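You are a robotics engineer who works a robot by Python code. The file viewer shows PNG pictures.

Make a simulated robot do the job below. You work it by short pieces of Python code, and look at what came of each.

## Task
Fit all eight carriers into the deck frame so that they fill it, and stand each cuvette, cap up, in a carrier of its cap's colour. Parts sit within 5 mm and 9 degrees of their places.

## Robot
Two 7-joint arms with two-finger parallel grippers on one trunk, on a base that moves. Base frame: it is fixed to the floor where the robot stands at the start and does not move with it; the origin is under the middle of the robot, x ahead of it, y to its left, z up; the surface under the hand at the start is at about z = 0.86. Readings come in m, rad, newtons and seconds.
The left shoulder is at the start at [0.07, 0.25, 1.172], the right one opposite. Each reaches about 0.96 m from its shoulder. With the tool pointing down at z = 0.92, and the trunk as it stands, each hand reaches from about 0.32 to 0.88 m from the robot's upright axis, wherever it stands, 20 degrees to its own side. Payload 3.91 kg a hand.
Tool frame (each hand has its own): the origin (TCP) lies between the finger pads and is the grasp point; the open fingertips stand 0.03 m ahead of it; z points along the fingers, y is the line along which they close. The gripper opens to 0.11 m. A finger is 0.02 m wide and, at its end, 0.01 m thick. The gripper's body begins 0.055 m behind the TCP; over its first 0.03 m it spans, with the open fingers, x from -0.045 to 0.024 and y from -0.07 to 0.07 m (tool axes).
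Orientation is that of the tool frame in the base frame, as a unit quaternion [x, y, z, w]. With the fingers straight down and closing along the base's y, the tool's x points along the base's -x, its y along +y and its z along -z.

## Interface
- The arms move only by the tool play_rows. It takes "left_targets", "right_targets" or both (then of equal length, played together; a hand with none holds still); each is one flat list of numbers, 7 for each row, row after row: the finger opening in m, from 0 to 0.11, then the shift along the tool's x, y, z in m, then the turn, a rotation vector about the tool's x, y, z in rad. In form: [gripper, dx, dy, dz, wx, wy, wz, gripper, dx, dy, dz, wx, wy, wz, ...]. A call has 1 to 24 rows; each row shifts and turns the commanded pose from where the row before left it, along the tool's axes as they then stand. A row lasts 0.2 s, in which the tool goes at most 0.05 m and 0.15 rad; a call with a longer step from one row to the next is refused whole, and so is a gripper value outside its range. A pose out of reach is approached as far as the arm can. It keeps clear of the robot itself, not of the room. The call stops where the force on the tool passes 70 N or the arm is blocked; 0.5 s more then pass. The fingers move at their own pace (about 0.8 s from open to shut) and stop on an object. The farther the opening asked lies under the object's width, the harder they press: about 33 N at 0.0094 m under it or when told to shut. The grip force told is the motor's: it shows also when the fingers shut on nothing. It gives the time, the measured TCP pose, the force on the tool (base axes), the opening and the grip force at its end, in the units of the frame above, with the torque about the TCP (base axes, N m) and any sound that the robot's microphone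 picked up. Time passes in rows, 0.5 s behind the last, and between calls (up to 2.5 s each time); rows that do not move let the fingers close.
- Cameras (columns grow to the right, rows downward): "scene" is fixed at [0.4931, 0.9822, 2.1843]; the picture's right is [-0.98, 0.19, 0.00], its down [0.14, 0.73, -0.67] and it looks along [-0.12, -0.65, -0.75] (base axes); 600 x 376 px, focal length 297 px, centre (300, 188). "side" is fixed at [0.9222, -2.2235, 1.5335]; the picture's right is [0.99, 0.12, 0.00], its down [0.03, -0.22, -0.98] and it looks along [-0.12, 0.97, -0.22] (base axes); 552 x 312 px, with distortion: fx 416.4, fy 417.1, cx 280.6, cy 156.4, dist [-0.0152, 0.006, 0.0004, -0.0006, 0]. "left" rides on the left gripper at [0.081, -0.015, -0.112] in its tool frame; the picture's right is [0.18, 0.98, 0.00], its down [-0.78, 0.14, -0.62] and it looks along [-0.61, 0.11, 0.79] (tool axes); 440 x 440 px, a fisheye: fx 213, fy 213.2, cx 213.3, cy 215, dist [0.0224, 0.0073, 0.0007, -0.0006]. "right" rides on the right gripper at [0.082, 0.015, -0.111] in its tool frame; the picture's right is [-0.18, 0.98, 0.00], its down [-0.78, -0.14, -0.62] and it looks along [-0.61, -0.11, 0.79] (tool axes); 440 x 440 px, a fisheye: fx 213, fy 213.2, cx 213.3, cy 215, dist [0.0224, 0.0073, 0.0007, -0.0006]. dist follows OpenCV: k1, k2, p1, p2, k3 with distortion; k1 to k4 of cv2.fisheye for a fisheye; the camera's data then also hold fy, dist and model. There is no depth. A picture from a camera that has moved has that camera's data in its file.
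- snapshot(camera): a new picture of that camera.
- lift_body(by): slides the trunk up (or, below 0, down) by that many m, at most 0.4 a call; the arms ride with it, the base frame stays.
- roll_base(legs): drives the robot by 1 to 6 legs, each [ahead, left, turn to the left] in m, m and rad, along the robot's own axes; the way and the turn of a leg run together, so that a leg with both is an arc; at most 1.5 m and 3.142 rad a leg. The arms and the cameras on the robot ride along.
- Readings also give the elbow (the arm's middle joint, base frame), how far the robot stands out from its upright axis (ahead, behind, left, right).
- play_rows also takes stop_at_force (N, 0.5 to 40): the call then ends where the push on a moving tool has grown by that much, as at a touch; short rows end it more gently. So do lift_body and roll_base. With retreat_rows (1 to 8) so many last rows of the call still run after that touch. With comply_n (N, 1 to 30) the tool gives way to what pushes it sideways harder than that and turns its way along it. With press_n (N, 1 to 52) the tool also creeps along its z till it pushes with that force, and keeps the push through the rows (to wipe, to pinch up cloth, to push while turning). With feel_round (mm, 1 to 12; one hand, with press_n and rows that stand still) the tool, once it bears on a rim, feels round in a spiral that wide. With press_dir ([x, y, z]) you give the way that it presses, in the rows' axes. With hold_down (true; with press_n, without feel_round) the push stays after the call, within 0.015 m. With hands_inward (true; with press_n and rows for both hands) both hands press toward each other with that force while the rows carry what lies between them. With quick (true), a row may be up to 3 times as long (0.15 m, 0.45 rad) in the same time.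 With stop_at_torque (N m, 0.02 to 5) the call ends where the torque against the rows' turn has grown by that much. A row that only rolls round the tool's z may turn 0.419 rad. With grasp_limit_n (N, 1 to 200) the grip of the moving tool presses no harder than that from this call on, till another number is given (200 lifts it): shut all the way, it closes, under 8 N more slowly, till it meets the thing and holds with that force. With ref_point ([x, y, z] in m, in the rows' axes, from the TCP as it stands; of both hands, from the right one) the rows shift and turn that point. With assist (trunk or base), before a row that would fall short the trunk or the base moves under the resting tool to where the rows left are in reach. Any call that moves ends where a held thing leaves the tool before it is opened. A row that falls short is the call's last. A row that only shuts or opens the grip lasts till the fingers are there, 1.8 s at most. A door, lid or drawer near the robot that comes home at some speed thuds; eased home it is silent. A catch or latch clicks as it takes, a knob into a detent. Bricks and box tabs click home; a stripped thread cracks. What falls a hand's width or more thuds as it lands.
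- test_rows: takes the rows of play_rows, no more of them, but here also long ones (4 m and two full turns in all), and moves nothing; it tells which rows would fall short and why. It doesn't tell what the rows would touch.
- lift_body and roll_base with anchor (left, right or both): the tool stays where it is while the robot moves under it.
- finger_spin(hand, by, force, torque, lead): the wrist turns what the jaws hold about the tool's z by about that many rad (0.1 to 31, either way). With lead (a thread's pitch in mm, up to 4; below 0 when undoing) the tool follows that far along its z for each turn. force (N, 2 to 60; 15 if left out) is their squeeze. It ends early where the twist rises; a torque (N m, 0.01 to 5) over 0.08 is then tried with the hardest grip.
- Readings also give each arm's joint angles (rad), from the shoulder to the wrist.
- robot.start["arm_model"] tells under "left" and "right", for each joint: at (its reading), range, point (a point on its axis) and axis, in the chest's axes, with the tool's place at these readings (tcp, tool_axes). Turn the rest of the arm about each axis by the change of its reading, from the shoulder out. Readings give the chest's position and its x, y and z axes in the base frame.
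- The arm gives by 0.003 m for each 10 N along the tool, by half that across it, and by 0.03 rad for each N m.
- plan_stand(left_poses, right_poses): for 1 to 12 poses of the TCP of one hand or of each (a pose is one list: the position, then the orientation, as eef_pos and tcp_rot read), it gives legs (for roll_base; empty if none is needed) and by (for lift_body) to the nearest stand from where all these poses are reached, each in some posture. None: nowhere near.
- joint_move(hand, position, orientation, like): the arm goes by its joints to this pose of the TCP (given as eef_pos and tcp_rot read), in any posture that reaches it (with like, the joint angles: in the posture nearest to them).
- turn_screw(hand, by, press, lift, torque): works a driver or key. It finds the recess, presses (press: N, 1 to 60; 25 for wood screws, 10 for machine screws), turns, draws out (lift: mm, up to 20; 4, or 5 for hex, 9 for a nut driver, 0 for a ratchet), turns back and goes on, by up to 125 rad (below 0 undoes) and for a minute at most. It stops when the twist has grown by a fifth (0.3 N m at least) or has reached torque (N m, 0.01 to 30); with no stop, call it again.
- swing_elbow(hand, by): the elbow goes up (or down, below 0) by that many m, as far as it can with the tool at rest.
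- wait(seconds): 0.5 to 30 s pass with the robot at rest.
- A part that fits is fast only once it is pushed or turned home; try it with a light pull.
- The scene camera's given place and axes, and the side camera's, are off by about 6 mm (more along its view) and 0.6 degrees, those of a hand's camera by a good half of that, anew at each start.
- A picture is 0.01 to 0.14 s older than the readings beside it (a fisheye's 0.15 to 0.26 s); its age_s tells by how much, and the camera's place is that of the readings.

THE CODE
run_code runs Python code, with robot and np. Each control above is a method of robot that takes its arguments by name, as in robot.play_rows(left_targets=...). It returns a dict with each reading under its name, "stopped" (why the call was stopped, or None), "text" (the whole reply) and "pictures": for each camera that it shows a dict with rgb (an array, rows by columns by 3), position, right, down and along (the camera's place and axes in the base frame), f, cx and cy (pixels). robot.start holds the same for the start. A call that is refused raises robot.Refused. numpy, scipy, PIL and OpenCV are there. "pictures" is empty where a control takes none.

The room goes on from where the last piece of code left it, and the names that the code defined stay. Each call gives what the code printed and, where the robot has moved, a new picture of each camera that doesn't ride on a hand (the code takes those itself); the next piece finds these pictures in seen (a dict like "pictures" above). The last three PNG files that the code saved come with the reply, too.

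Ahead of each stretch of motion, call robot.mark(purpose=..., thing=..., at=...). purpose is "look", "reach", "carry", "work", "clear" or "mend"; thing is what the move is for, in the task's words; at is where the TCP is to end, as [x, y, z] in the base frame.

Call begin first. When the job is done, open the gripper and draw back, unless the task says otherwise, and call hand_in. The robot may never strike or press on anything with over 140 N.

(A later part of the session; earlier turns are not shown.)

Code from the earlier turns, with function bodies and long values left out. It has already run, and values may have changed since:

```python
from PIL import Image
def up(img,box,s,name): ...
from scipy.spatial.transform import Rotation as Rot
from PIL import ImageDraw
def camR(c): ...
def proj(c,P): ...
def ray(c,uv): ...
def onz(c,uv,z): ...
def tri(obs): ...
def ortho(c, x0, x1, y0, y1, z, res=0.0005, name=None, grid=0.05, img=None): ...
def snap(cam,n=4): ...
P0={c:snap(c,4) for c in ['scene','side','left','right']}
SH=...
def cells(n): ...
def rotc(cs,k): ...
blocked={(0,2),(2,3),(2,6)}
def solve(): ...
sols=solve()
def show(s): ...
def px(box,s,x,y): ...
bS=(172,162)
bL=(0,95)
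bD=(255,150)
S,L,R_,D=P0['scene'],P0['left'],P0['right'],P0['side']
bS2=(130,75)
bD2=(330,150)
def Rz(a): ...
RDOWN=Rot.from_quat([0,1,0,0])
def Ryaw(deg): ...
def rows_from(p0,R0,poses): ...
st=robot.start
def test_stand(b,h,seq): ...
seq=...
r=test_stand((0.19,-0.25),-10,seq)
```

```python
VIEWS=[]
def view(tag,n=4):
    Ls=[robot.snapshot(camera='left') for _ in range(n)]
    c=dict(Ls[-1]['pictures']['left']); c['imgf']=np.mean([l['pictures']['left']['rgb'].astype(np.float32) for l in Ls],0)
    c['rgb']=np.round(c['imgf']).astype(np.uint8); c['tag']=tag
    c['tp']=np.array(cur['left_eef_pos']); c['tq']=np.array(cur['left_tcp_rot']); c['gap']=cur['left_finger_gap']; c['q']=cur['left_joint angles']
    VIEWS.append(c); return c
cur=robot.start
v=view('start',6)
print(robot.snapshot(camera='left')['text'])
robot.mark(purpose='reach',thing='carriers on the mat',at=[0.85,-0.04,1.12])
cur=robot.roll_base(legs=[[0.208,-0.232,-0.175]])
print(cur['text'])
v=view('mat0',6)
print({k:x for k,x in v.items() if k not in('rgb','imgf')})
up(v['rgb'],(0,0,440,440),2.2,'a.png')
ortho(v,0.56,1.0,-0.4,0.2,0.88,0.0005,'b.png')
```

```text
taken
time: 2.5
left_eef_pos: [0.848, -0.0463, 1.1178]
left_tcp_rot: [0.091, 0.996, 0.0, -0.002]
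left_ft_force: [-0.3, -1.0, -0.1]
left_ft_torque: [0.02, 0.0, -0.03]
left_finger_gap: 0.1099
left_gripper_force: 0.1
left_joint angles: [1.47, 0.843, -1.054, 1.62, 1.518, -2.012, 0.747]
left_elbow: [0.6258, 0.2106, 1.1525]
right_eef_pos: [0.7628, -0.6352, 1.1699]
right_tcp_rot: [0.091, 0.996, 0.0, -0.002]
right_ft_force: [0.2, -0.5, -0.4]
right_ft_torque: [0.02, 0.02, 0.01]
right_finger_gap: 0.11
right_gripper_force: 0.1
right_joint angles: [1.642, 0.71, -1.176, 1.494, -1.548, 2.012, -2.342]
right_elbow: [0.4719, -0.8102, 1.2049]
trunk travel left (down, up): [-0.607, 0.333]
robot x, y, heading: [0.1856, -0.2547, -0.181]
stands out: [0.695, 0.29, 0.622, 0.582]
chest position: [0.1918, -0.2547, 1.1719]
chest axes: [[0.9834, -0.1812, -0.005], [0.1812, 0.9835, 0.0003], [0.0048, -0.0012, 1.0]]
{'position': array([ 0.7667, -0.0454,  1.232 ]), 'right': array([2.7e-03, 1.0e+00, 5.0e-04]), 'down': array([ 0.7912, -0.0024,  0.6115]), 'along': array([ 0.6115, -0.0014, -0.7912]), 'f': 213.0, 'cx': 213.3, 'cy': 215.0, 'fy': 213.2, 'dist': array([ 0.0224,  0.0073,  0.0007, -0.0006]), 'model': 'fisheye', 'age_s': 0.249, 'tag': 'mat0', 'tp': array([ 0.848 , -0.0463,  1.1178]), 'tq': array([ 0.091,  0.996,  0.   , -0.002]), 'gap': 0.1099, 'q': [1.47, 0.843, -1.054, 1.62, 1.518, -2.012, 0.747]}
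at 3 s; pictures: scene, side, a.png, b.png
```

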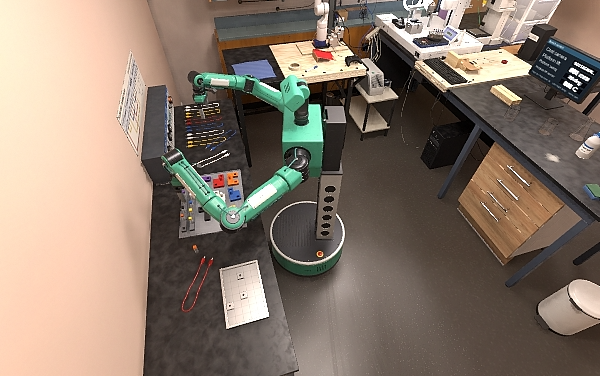

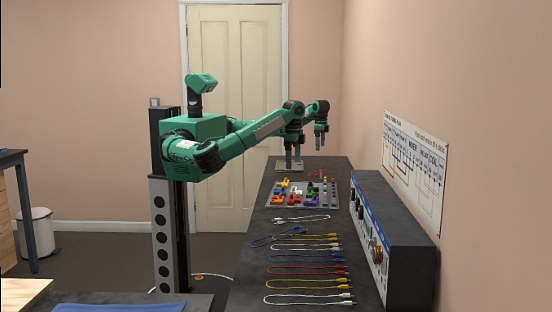

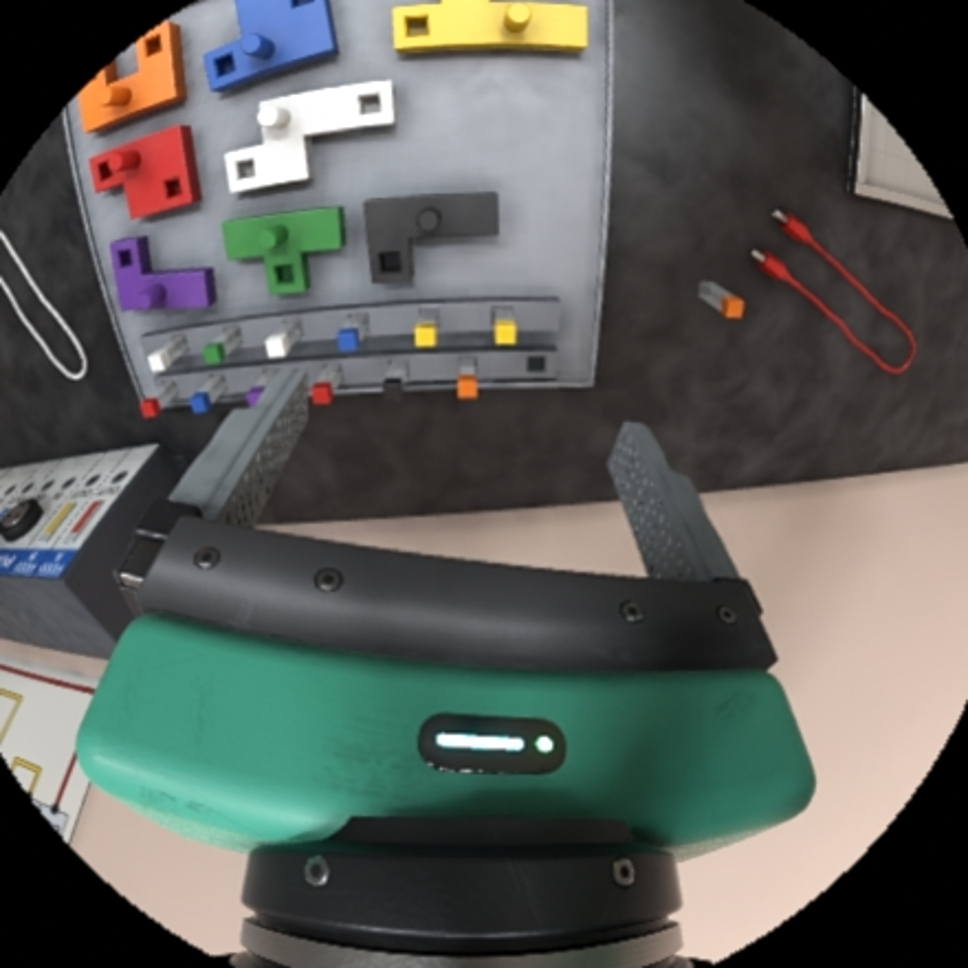

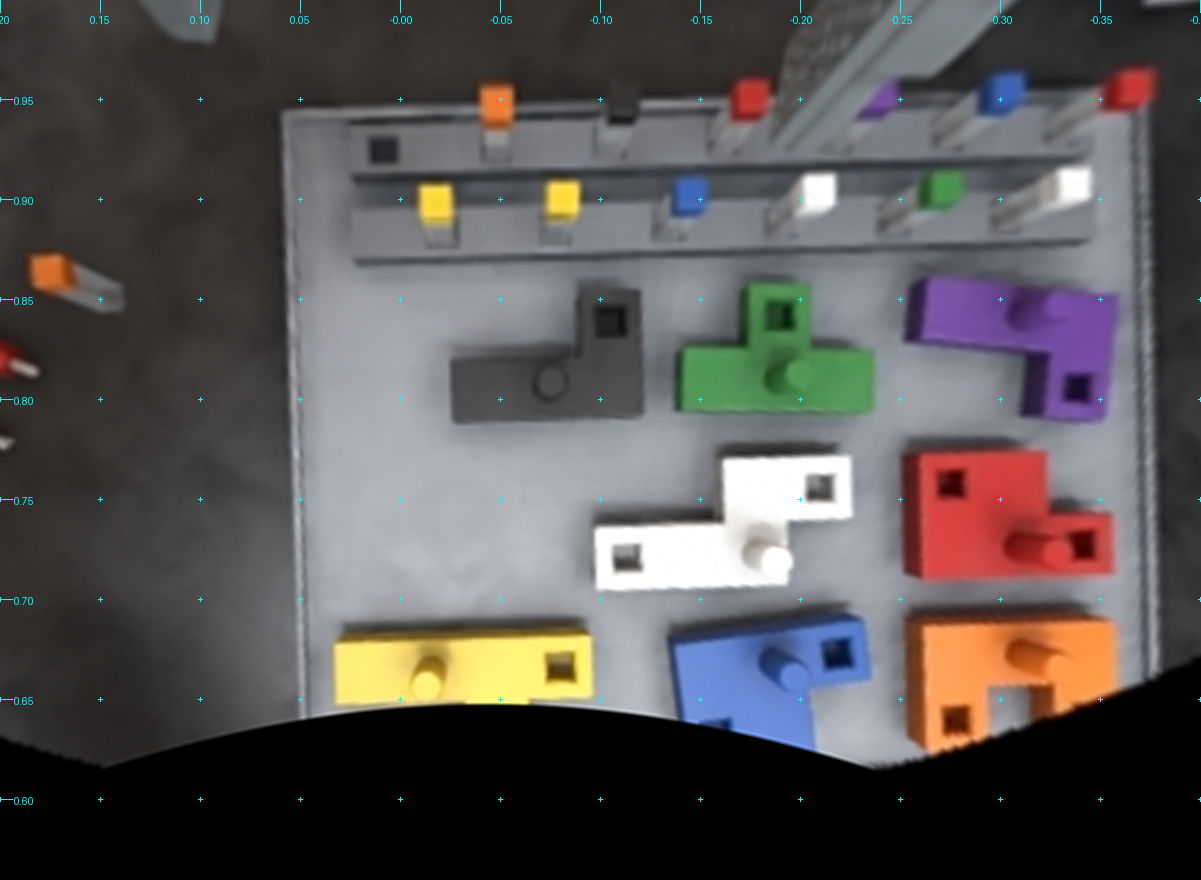

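```python
def pose(): return np.array(cur['left_eef_pos']),Rot.from_quat(cur['left_tcp_rot'])
def yaw_of(R):
    y=R.apply([0,1,0]); return np.degrees(np.arctan2(-y[0],y[1]))
def rounded(pts,rad):
    pts=[np.array(p,float) for p in pts]; out=[pts[0]]
    def line(a,b):
        n=max(2,int(np.linalg.norm(b-a)/0.001)); return [a+(b-a)*t for t in np.linspace(0,1,n)[1:]]
    for i in range(1,len(pts)-1):
        a,b,c=pts[i-1:i+2]; r1,r2=rad[i-1]
        u=(a-b); v=(c-b); lu=np.linalg.norm(u); lv=np.linalg.norm(v)
        s=b+u/lu*min(r1,lu*(1 if i==1 else .5)); e=b+v/lv*min(r2,lv*(1 if i==len(pts)-2 else .5))
        out+=line(out[-1],s)
        out+=[(1-t)**2*s+2*t*(1-t)*b+t*t*e for t in np.linspace(0,1,120)[1:]]
    out+=line(out[-1],pts[-1]); return np.array(out)
def plan(pts,yaw,g,rad=None,rot_rng=(0,0),g0=None,g_from=0.0,vmax=0.047,wmax=0.143,R1=None):
    p0,R0=pose(); pts=[p0]+list(pts)
    P=rounded(pts,rad or [(0.04,0.04)]*len(pts))
    if len(P)<200:
        t=np.linspace(0,len(P)-1,400); P=np.stack([np.interp(t,np.arange(len(P)),P[:,i]) for i in range(3)],1)
    s=np.r_[0,np.cumsum(np.linalg.norm(np.diff(P,axis=0),axis=1))]; Lt=max(s[-1],1e-9)
    y0=yaw_of(R0); dy=yaw-y0
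    f=np.clip((s-rot_rng[0])/max(Lt-rot_rng[0]-rot_rng[1],1e-9),0,1)
    v=np.minimum(vmax,np.minimum(0.018+0.6*s,0.012+0.55*(Lt-s)))
    cost=np.r_[0,np.cumsum(np.maximum(np.diff(s)/v[1:],np.abs(np.radians(dy))*np.diff(f)/wmax))]
    n=max(1,int(np.ceil(cost[-1]))); cs=np.linspace(0,cost[-1],n+1)[1:]
    E0=(Ryaw(y0).inv()*R0).as_rotvec(); E1=np.zeros(3) if R1 is None else (Ryaw(yaw).inv()*R1).as_rotvec()
    poses=[]
    for c_ in cs:
        q=[np.interp(c_,cost,P[:,i]) for i in range(3)]; ff=np.interp(c_,cost,f); ss=np.interp(c_,cost,s)
        poses.append((g if (g0 is None or ss>=g_from) else g0,q,Ryaw(y0+dy*ff)*Rot.from_rotvec(E0*(1-ff)+E1*ff)))
    return poses
LOG=[]
def play(poses,quiet=False,**kw):
    global cur
    rows=rows_from(*pose(),poses)
    for i in range(0,len(rows),24*7):
        cur=robot.play_rows(left_targets=rows[i:i+24*7],**kw); LOG.append({k:x for k,x in cur.items() if k!='pictures'})
        if cur['stopped']: break
    if not quiet: rep(len(poses))
    return cur
def rep(n=0):
    p,R=pose(); y=yaw_of(R)
    print('rows',n,'t',cur['time'],'pos',np.round(p,4),'yaw %.2f'%y,'tilt',np.round(np.degrees(R.apply([0,0,1])[:2]),2),'F',cur['left_ft_force'],'T',cur['left_ft_torque'],'gap',cur['left_finger_gap'],'gf',cur['left_gripper_force'],'stopped',cur['stopped'])
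    extra=[l for l in cur['text'].split('\n') if not l.startswith(('time','left_','right_','trunk travel','robot x','stands','chest'))]
    if extra: print('   ',extra)
def test(poses): return robot.test_rows(left_targets=rows_from(*pose(),poses[:24] if len(poses)<=24 else poses[1::2]+poses[-1:]))['text']
tgt=[0.806,-0.072,0.985]
ps=plan([[0.806,-0.072,1.04],tgt],-89.0,0.045,rot_rng=(0,0.01))
print(test(ps))
robot.mark(purpose='reach',thing='black carrier',at=[0.806,-0.072,0.918])
play(ps); print(cur['text']); print(cur['pictures'].keys())
v=view('black_pre',6)
up(v['rgb'],(0,0,440,300),3,'a.png')
```

```text
every row is in reach
rows 11 t 5.9 pos [ 0.8046 -0.0713  0.9872] yaw -88.87 tilt [-0.08 -0.08] F [-0.1, 0.2, 0.3] T [0.02, 0.01, 0.0] gap 0.0453 gf 0.0 stopped None
    ["left joints allow a turn about the tool's z of: [2.443, -3.491]"]
time: 5.9
left_eef_pos: [0.8046, -0.0713, 0.9872]
left_tcp_rot: [0.7, 0.714, -0.001, 0.0]
left_ft_force: [-0.1, 0.2, 0.3]
left_ft_torque: [0.02, 0.01, 0.0]
left_finger_gap: 0.0453
left_gripper_force: 0.0
left_joint angles: [1.417, 0.935, -1.347, 1.827, 1.504, -1.684, -0.492]
left_elbow: [0.6025, 0.2386, 1.1382]
right_eef_pos: [0.7627, -0.6339, 1.1683]
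right_tcp_rot: [0.091, 0.996, 0.0, -0.001]
right_ft_force: [-0.5, 0.2, -0.3]
right_ft_torque: [-0.01, 0.0, -0.04]
right_finger_gap: 0.11
right_gripper_force: 0.1
right_joint angles: [1.642, 0.71, -1.176, 1.494, -1.548, 2.012, -2.342]
right_elbow: [0.4732, -0.8111, 1.2026]
left joints allow a turn about the tool's z of: [2.443, -3.491]
trunk travel left (down, up): [-0.607, 0.333]
robot x, y, heading: [0.1855, -0.2545, -0.181]
stands out: [0.694, 0.29, 0.64, 0.581]
chest position: [0.19, -0.2534, 1.1715]
chest axes: [[0.9835, -0.1808, -0.0041], [0.1808, 0.9835, -0.0003], [0.0041, -0.0005, 1.0]]
dict_keys([])
at 6 s; pictures: scene, side, a.png
```

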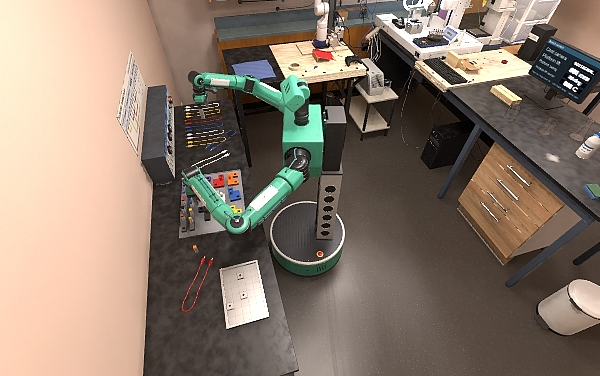

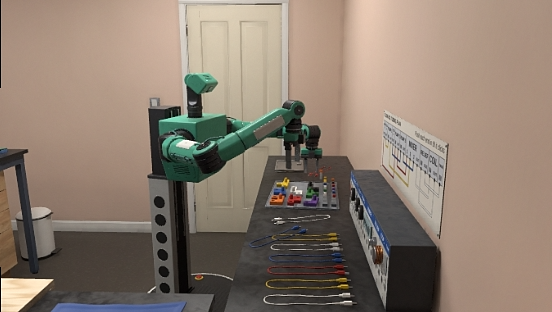

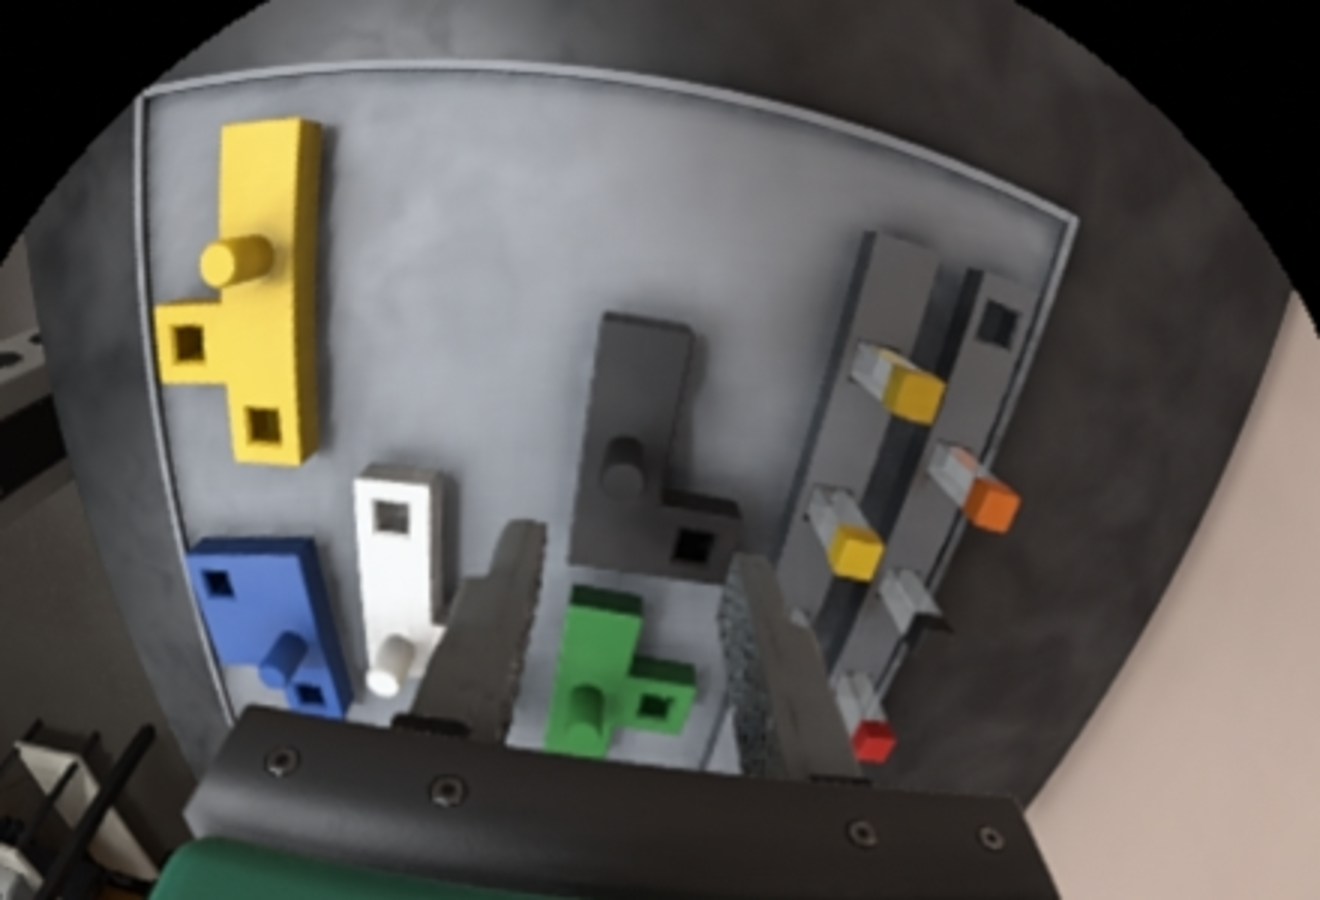

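```python
from scipy.optimize import least_squares
from scipy.ndimage import map_coordinates, gaussian_filter
# ---- linear-in-dimensions models ----
DN=['one','p','s','h','w','kr','kh','fo','ft','fh','bs','bh','cw','ch','cl','bw']
DIM=dict(one=1,p=0.032,s=0.0005,h=0.016,w=0.0148,kr=0.0078,kh=0.027,fo=0.001,ft=0.010,fh=0.010,bs=0.001,bh=0.010,cw=0.014,ch=0.012,cl=0.056,bw=0.0125)
def e(**k):
    v=np.zeros(len(DN))
    for n,x in k.items(): v[DN.index(n)]=x
    return v
def dvec(D_=None): return np.array([(D_ or DIM)[n] for n in DN])
class Model:
    def __init__(s): s.A=[];s.T=[];s.N1=[];s.N2=[];s.kind=[];s.boxes=[];s.cyl=[]
    def seg(s,a,b,n1,n2,kind,step=0.0025,m=0.002):
        a=np.array(a);b=np.array(b); d=(b-a)@dvec(); Ln=np.linalg.norm(d); n=max(2,int((Ln-2*m)/step)+1)
        for t in np.linspace(m/Ln,1-m/Ln,n):
            s.A.append(a+(b-a)*t); s.T.append(d/Ln); s.N1.append(n1); s.N2.append(n2); s.kind.append(kind)
    def rect(s,x0,x1,y0,y1,z,kind,sg=1,n1=(0,0,1),**k):
        s.seg([x1,y0,z],[x1,y1,z],n1,(sg,0,0),kind,**k); s.seg([x0,y0,z],[x0,y1,z],n1,(-sg,0,0),kind,**k)
        s.seg([x0,y1,z],[x1,y1,z],n1,(0,sg,0),kind,**k); s.seg([x0,y0,z],[x1,y0,z],n1,(0,-sg,0),kind,**k)
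    def done(s):
        for k in ['A','T','N1','N2','kind']: setattr(s,k,np.array(getattr(s,k)))
        s.boxes=np.array(s.boxes); return s
def lcells(n):
    cs=cells(n); kr,kc=[(r,c) for r,c,ch in cs if ch=='K'][0]
    return [(-(r-kr),-(c-kc),ch) for r,c,ch in cs]
def piece_model(n):
    M=Model(); cs=lcells(n); occ={(i,j) for i,j,_ in cs}; Z=e(); H=e(h=1)
    for i,j,ch in cs:
        for di,dj in [(1,0),(-1,0),(0,1),(0,-1)]:
            if (i+di,j+dj) in occ: continue
            for z,n1,kind in [(H,(0,0,1),'top'),(Z,(0,0,-1),'bot')]:
                if di: x=e(p=i+di/2,s=-di); M.seg([x,e(p=j-.5),z],[x,e(p=j+.5),z],n1,(di,dj,0),kind,m=0.003)
                else: y=e(p=j+dj/2,s=-dj); M.seg([e(p=i-.5),y,z],[e(p=i+.5),y,z],n1,(di,dj,0),kind,m=0.003)
        sx=lambda di,dj: 0 if (i+di,j+dj) in occ else 1
        M.boxes.append([[e(p=i-.5,s=sx(-1,0)),e(p=j-.5,s=sx(0,-1)),Z],[e(p=i+.5,s=-sx(1,0)),e(p=j+.5,s=-sx(0,1)),H]])
        if ch=='H': M.rect(e(p=i,w=-.5),e(p=i,w=.5),e(p=j,w=-.5),e(p=j,w=.5),H,'hole',sg=-1,step=0.002,m=0.003)
    for a in np.arange(0,6.28,0.3):
        M.A.append(np.array([e(kr=np.cos(a)),e(kr=np.sin(a)),e(h=1,kh=1)])); M.T.append([-np.sin(a),np.cos(a),0]); M.N1.append((0,0,1)); M.N2.append((np.cos(a),np.sin(a),0)); M.kind.append('knob')
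    M.cyl=[1]
    return M.done()
def frame_model():
    M=Model(); Z=e(); H=e(fh=1)
    xi=e(p=2.5,fo=1); yi=e(p=4,fo=1); xo=xi+e(ft=1); yo=yi+e(ft=1)
    M.rect(-xi,xi,-yi,yi,H,'fin',sg=-1,step=0.004,m=0.004); M.rect(-xo,xo,-yo,yo,H,'fout',step=0.004,m=0.004)
    M.boxes+=[[[xi,-yo,Z],[xo,yo,H]],[[-xo,-yo,Z],[-xi,yo,H]],[[-xo,yi,Z],[xo,yo,H]],[[-xo,-yo,Z],[xo,-yi,H]]]
    for r,c in blocked:
        i=2-r; j=3.5-c; b=[e(p=i-.5,bs=1),e(p=i+.5,bs=-1),e(p=j-.5,bs=1),e(p=j+.5,bs=-1)]
        M.rect(*b,e(bh=1),'block',m=0.004); M.boxes.append([[b[0],b[2],Z],[b[1],b[3],e(bh=1)]])
    for r in range(5):
        for c in range(8):
            i=2-r; j=3.5-c
            if (r,c) in blocked: continue
            if r<4 and (r+1,c) not in blocked: M.seg([e(p=i-.5),e(p=j-.5),Z],[e(p=i-.5),e(p=j+.5),Z],(0,0,1),(0,0,1),'line',step=0.004,m=0.005)
            if c<7 and (r,c+1) not in blocked: M.seg([e(p=i-.5),e(p=j-.5),Z],[e(p=i+.5),e(p=j-.5),Z],(0,0,1),(0,0,1),'line',step=0.004,m=0.005)
    return M.done()
def cuv_model():
    # origin: middle of the cap's top
    M=Model(); a=e(cw=.5); Z=e(); B=e(ch=-1)
    M.rect(-a,a,-a,a,Z,'cap',step=0.0015,m=0.002); M.rect(-a,a,-a,a,B,'capb',n1=(0,0,-1),step=0.0015,m=0.002)
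    for sx in(-1,1):
        for sy in(-1,1):
            M.seg([a*sx,a*sy,Z],[a*sx,a*sy,B],(sx,0,0),(0,sy,0),'capv',step=0.002,m=0.003)
            b=e(bw=.5); M.seg([b*sx,b*sy,B],[b*sx,b*sy,e(cl=-1)],(sx,0,0),(0,sy,0),'body',step=0.002,m=0.003)
    b=e(bw=.5); M.rect(-b,b,-b,b,e(cl=-1),'foot',n1=(0,0,-1),step=0.0015,m=0.002)
    M.boxes=[[[-a,-a,B],[a,a,Z]],[[-b,-b,e(cl=-1)],[b,b,B]]]
    return M.done()
MOD={n:piece_model(n) for n in SH}; MOD['frame']=frame_model(); MOD['cuv']=cuv_model()
def T_(p,R): T=np.eye(4); T[:3,:3]=R.as_matrix(); T[:3,3]=p; return T
def Tv(v): return T_(v[:3],Rot.from_rotvec(v[3:6]))
def Tobj(v): # x y z yaw(rad) tiltx tilty
    return T_(v[:3],Rot.from_rotvec([v[4],v[5],0])*Rz(v[3]))
def Tcam_read(c):
    U,_,Vt=np.linalg.svd(camR(c).T); T=np.eye(4); T[:3,:3]=U@Vt; T[:3,3]=c['position']; return T
for c in VIEWS:
    X=np.linalg.inv(T_(c['tp'],Rot.from_quat(c['tq'])))@Tcam_read(c); print(np.round(X[:3,3],4),np.round(Rot.from_matrix(X[:3,:3]).as_rotvec(),4))
Xs=[np.linalg.inv(T_(c['tp'],Rot.from_quat(c['tq'])))@Tcam_read(c) for c in VIEWS]
X0=T_(np.mean([x[:3,3] for x in Xs],0),Rot.from_matrix([x[:3,:3] for x in Xs]).mean())
def cam_from(c,T):
    d={k:c[k] for k in('f','fy','cx','cy','dist','model','rgb')}; d['position']=T[:3,3]; d['right'],d['down'],d['along']=T[:3,0],T[:3,1],T[:3,2]; return d
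def hit_box(o,P,lo,hi,eps=0.0006):
    d=P-o; Ln=np.linalg.norm(d,axis=1); d=d/Ln[:,None]; d=np.where(np.abs(d)<1e-9,1e-9,d)
    t0=(lo-o)/d; t1=(hi-o)/d; tn=np.minimum(t0,t1).max(1); tf=np.maximum(t0,t1).min(1)
    return (np.minimum(tf,Ln)-np.maximum(tn,0))>eps
def hit_cyl(o,P,r,z0,z1):
    d=P-o; ta=np.clip((z1-o[2])/d[:,2],0,1); tb=np.clip((z0-o[2])/d[:,2],0,1)
    t=np.clip(-(d[:,:2]@o[:2])/np.maximum((d[:,:2]**2).sum(1),1e-12),np.minimum(ta,tb),np.maximum(ta,tb))
    return (np.linalg.norm(o[:2]+d[:,:2]*t[:,None],axis=1)<r)&(np.abs(ta-tb)>1e-3)
def xf(T,P): return P@T[:3,:3].T+T[:3,3]
def visible(P,Tc,Tt,gap,objs,me):
    ok=np.ones(len(P),bool); dv=dvec()
    for name,(m,T) in objs.items():
        Ti=np.linalg.inv(T); o=xf(Ti,Tc[:3,3]); Pl=xf(Ti,P); M=MOD[m]; mg=-0.0002 if name==me else (0.0015 if (m=='cuv' or name.startswith('held')) else 0.0)
        for lo,hi in M.boxes@dv: ok&=~hit_box(o,Pl,lo-mg,hi+mg)
        if M.cyl: ok&=~hit_cyl(o,Pl,DIM['kr']+0.002,DIM['h'],DIM['h']+DIM['kh'])
    Ti=np.linalg.inv(Tt); o=xf(Ti,Tc[:3,3]); Pl=xf(Ti,P); g=gap/2
    for sg in(-1,1):
        for (xa,ya,yb,za,zb) in [(0.012,g-0.002,g+0.012,-0.06,0.032),(0.014,g-0.002,g+0.022,-0.06,0.004)]:
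            ys=sorted([sg*ya,sg*yb]); ok&=~hit_box(o,Pl,np.array([-xa,ys[0],za]),np.array([xa,ys[1],zb]),1e-5)
    ok&=~hit_box(o,Pl,np.array([-0.2,-0.09,-0.1]),np.array([0.024,0.09,-0.052]))
    return ok
def model_pts(c,Tc,Tt,objs,name):
    m,T=objs[name]; M=MOD[m]; P=xf(T,M.A@dvec()); cc=cam_from(c,Tc)
    V=Tc[:3,3]-P; V/=np.linalg.norm(V,axis=1)[:,None]
    f1=((M.N1@T[:3,:3].T)*V).sum(1); f2=((M.N2@T[:3,:3].T)*V).sum(1)
    uv=proj(cc,P); tv=proj(cc,P+1e-4*(M.T@T[:3,:3].T))-uv; tv/=np.linalg.norm(tv,axis=1)[:,None]
    ok=visible(P,Tc,Tt,c['gap'],objs,name)&((f1>0)|(f2>0))&(uv.min(1)>5)&(uv.max(1)<434)&(np.hypot(uv[:,0]-c['cx'],uv[:,1]-c['cy'])<232)
    return ok,uv,tv,f1,f2,P
def draw(c,Tc,Tt,objs,name='a.png',box=(0,0,440,280),s=3,names=None,meas=None,gain=1.0,gam=1.0):
    img=(255*np.clip(c['rgb']/255*gain,0,1)**gam).astype(np.uint8)
    im=Image.fromarray(img).crop(box); im=im.resize((int(im.width*s),int(im.height*s)),Image.BICUBIC); d=ImageDraw.Draw(im)
    for n in (objs if names is None else names):
        ok,uv,*_=model_pts(c,Tc,Tt,objs,n)
        for u in uv[ok]:
            x,y=(u+0.5-box[:2])*s; d.ellipse([x-1,y-1,x+1,y+1],fill=(0,255,255))
    if meas is not None:
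        for u in meas:
            x,y=(u+0.5-box[:2])*s; d.ellipse([x-1,y-1,x+1,y+1],fill=(255,0,255))
    im.save(name)
zm=0.864
OBJ={'yellow':[0.6655,-0.016,zm,0.02,0,0],'blue':[0.669,-0.187,zm,0.11,0,0],'white':[0.7235,-0.177,zm,0.02,0,0],'green':[0.8105,-0.189,zm,0.0,0,0],'black':[0.8055,-0.074,zm,0.015,0,0],
 'red':[0.727,-0.308,zm,0.01,0,0],'orange':[0.672,-0.31,zm,0.02,0,0],'purple':[0.842,-0.311,zm,-0.11,0,0],'frame':[0.642,0.412,0.862,0.098,0,0]}
OBJ={k:np.array(x,float) for k,x in OBJ.items()}
for c,f in zip(VIEWS,'abc'):
    Tc=Tcam_read(c); draw(c,Tc,Tc@np.linalg.inv(X0),{n:(n,Tobj(x)) for n,x in OBJ.items()},f+'.png')
```

```text
[ 0.0812 -0.0157 -0.1123] [-0.5507 -0.4604  1.3344]
[ 0.0806 -0.0139 -0.1139] [-0.5502 -0.4593  1.3367]
[ 0.0815 -0.0142 -0.1112] [-0.5536 -0.4595  1.3375]
at 6 s; pictures: a.png, b.png, c.png
```

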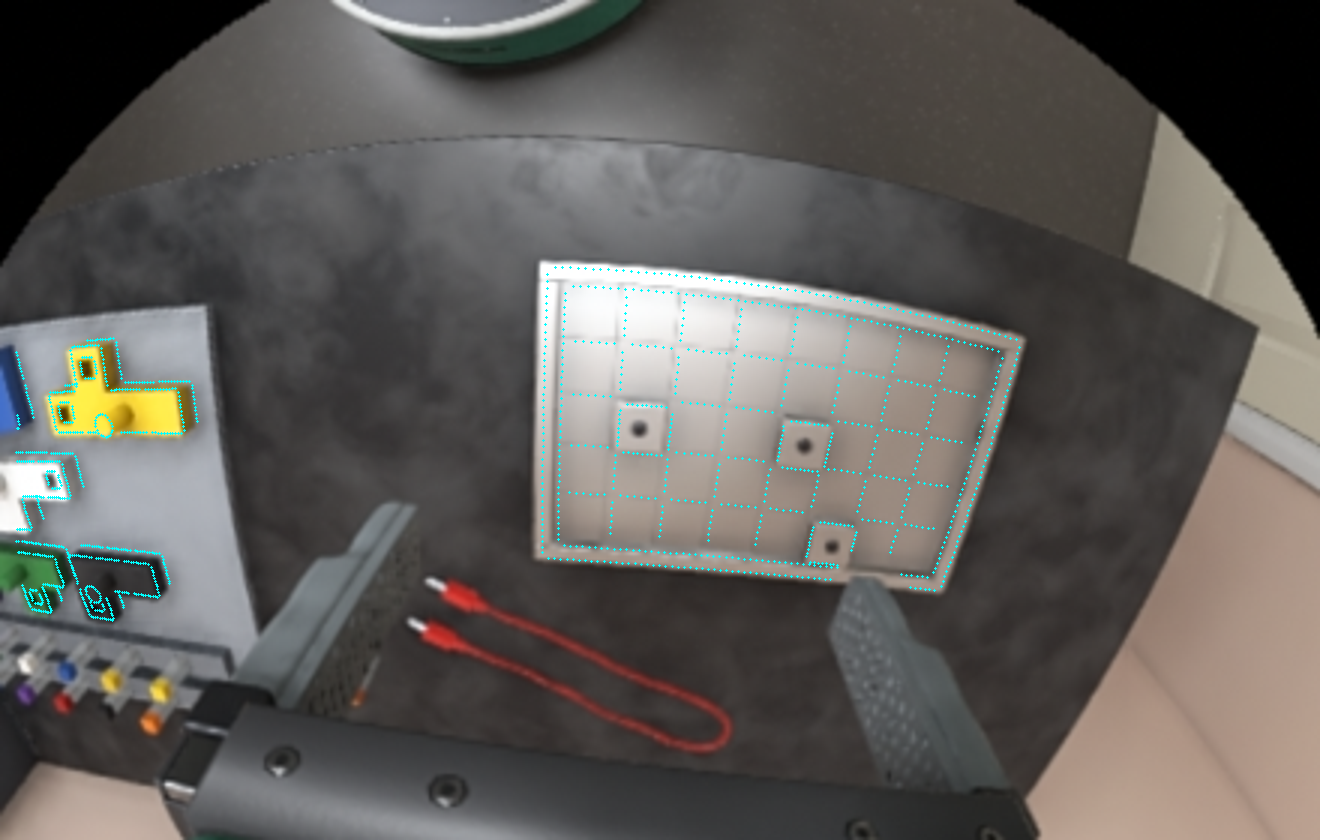

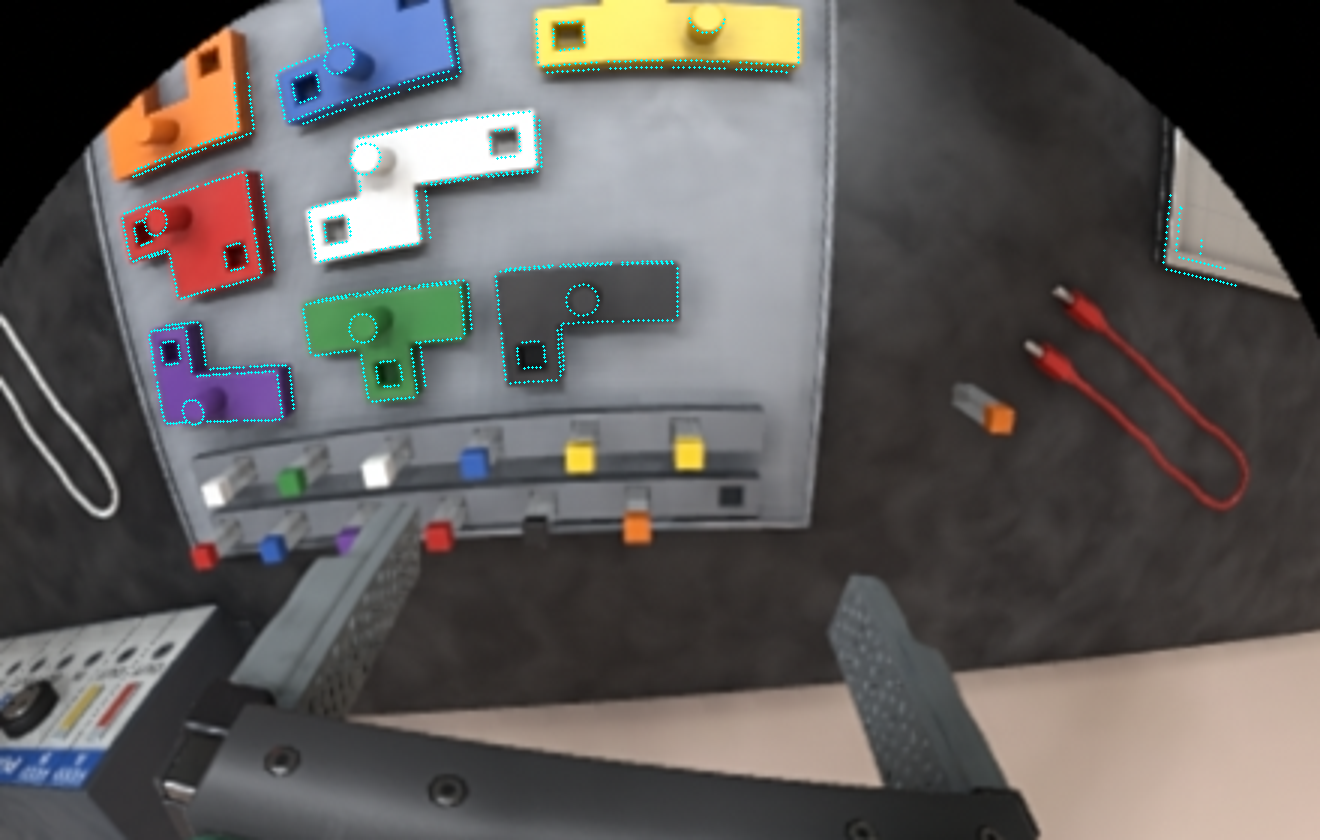

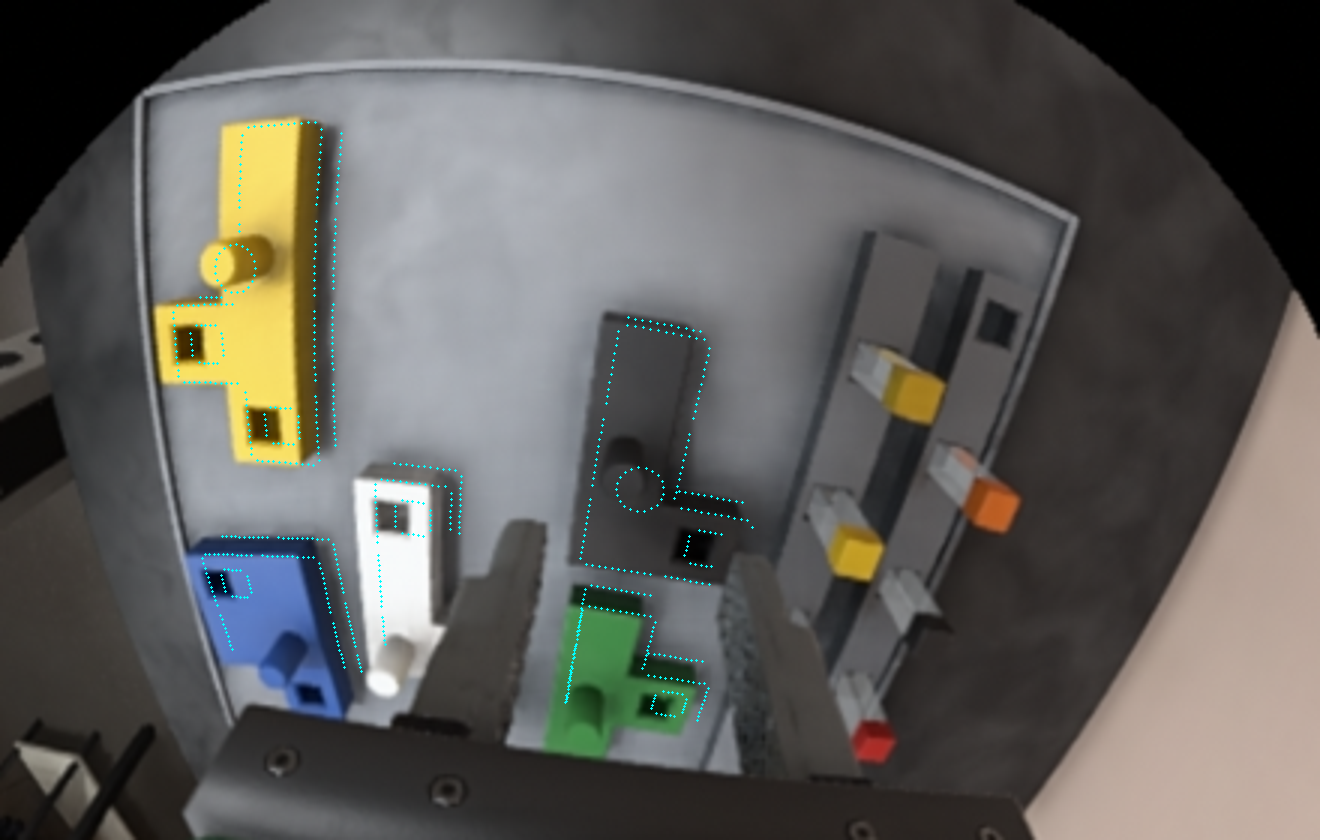

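```python
RC=[robot.snapshot(camera='right')['pictures']['right']]
XE=np.zeros(6)   # camera correction (in camera axes)
for c in VIEWS: c['dv']=np.zeros(6); c['Tr']=Tcam_read(c); c['objs']={n:n for n in OBJ}
def Tc_of(c): return c['Tr']@Tv(XE)@Tv(c['dv'])
def Xhe(): return X0@Tv(XE)
def Tt_of(c): return Tc_of(c)@np.linalg.inv(Xhe())
def objs_of(c): return {k:(m,Tobj(OBJ[k])) for k,m in c['objs'].items()}
# coarse start from hole centres
def hole_w(n,k):
    hs=[(i,j) for i,j,ch in lcells(n) if ch=='H']; i,j=hs[k]; return xf(Tobj(OBJ[n]),np.array([i*DIM['p'],j*DIM['p'],DIM['h']]))
cor=[(0,'yellow',0,(63.5,414)),(0,'yellow',1,(85.5,369)),(0,'white',1,(50.5,481)),(0,'green',0,(33,600)),(0,'black',0,(94,607)),
(1,'yellow',0,(568,36)),(1,'white',1,(504,142)),(1,'white',0,(335,230)),(1,'green',0,(387,374)),(1,'black',0,(531,356)),(1,'blue',0,(305,88)),
(2,'yellow',0,(263,426)),(2,'yellow',1,(188,344)),(2,'white',1,(391,517)),(2,'green',0,(655,707)),(2,'black',0,(693,546)),(2,'blue',1,(217,583)),(2,'blue',0,(310,694))]
ns=['yellow','white','green','black','blue']
def f(x):
    global XE
    XE=x[:6].copy(); DIM['p']=x[6]
    for i,n in enumerate(ns): OBJ[n][[0,1,3]]=x[8+3*i:11+3*i]; OBJ[n][2]=x[7]
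    r=[proj(cam_from(VIEWS[vi],Tc_of(VIEWS[vi])),hole_w(n,k))-px((0,0),3,*uv) for vi,n,k,uv in cor]
    return np.r_[np.ravel(r)/0.5,x[:3]/0.004,x[3:6]/0.007,(x[10::3]-x0[10::3])/0.02]
x0=np.r_[np.zeros(6),0.032,zm,np.ravel([OBJ[n][[0,1,3]] for n in ns])]
sol=least_squares(f,x0,x_scale=0.001); f(sol.x); print(np.round(sol.x[:8],4),np.round(sol.x-x0,4)[8:].reshape(-1,3)); print(np.round(sol.fun[:36]*0.5,1))
dd=(sol.x-x0)[8:].reshape(-1,3)[[1,2,4]].mean(0)
for n in['red','orange','purple']: OBJ[n][:2]+=dd[:2]; OBJ[n][2]=sol.x[7]
OBJ['frame'][:2]+=dd[:2]
for c,fn in zip(VIEWS,'abc'): draw(c,Tc_of(c),Tt_of(c),objs_of(c),fn+'.png')
```

```text
[ 4.000e-03 -7.000e-04 -5.000e-04  6.700e-03  1.900e-03 -1.500e-03
  3.220e-02  8.668e-01] [[-0.0031  0.0041  0.0052]
 [-0.0034  0.0038  0.0071]
 [-0.0035  0.0042  0.    ]
 [-0.0027  0.0054 -0.    ]
 [-0.0029  0.0049  0.0182]]
[-0.1  0.1 -0.1  0.  -0.1  0.   0.  -0.2  0.2  0.2 -0.1 -0.3  0.1 -0.3
 -0.2  0.  -0.1  0.2  0.2  0.3  0.1 -0.2  0.1 -0.1  0.  -0.1  0.2 -0.
 -0.1 -0.2 -0.4  0.2  0.4 -0.  -0.2  0.1]
at 6 s; pictures: a.png, b.png, c.png
```

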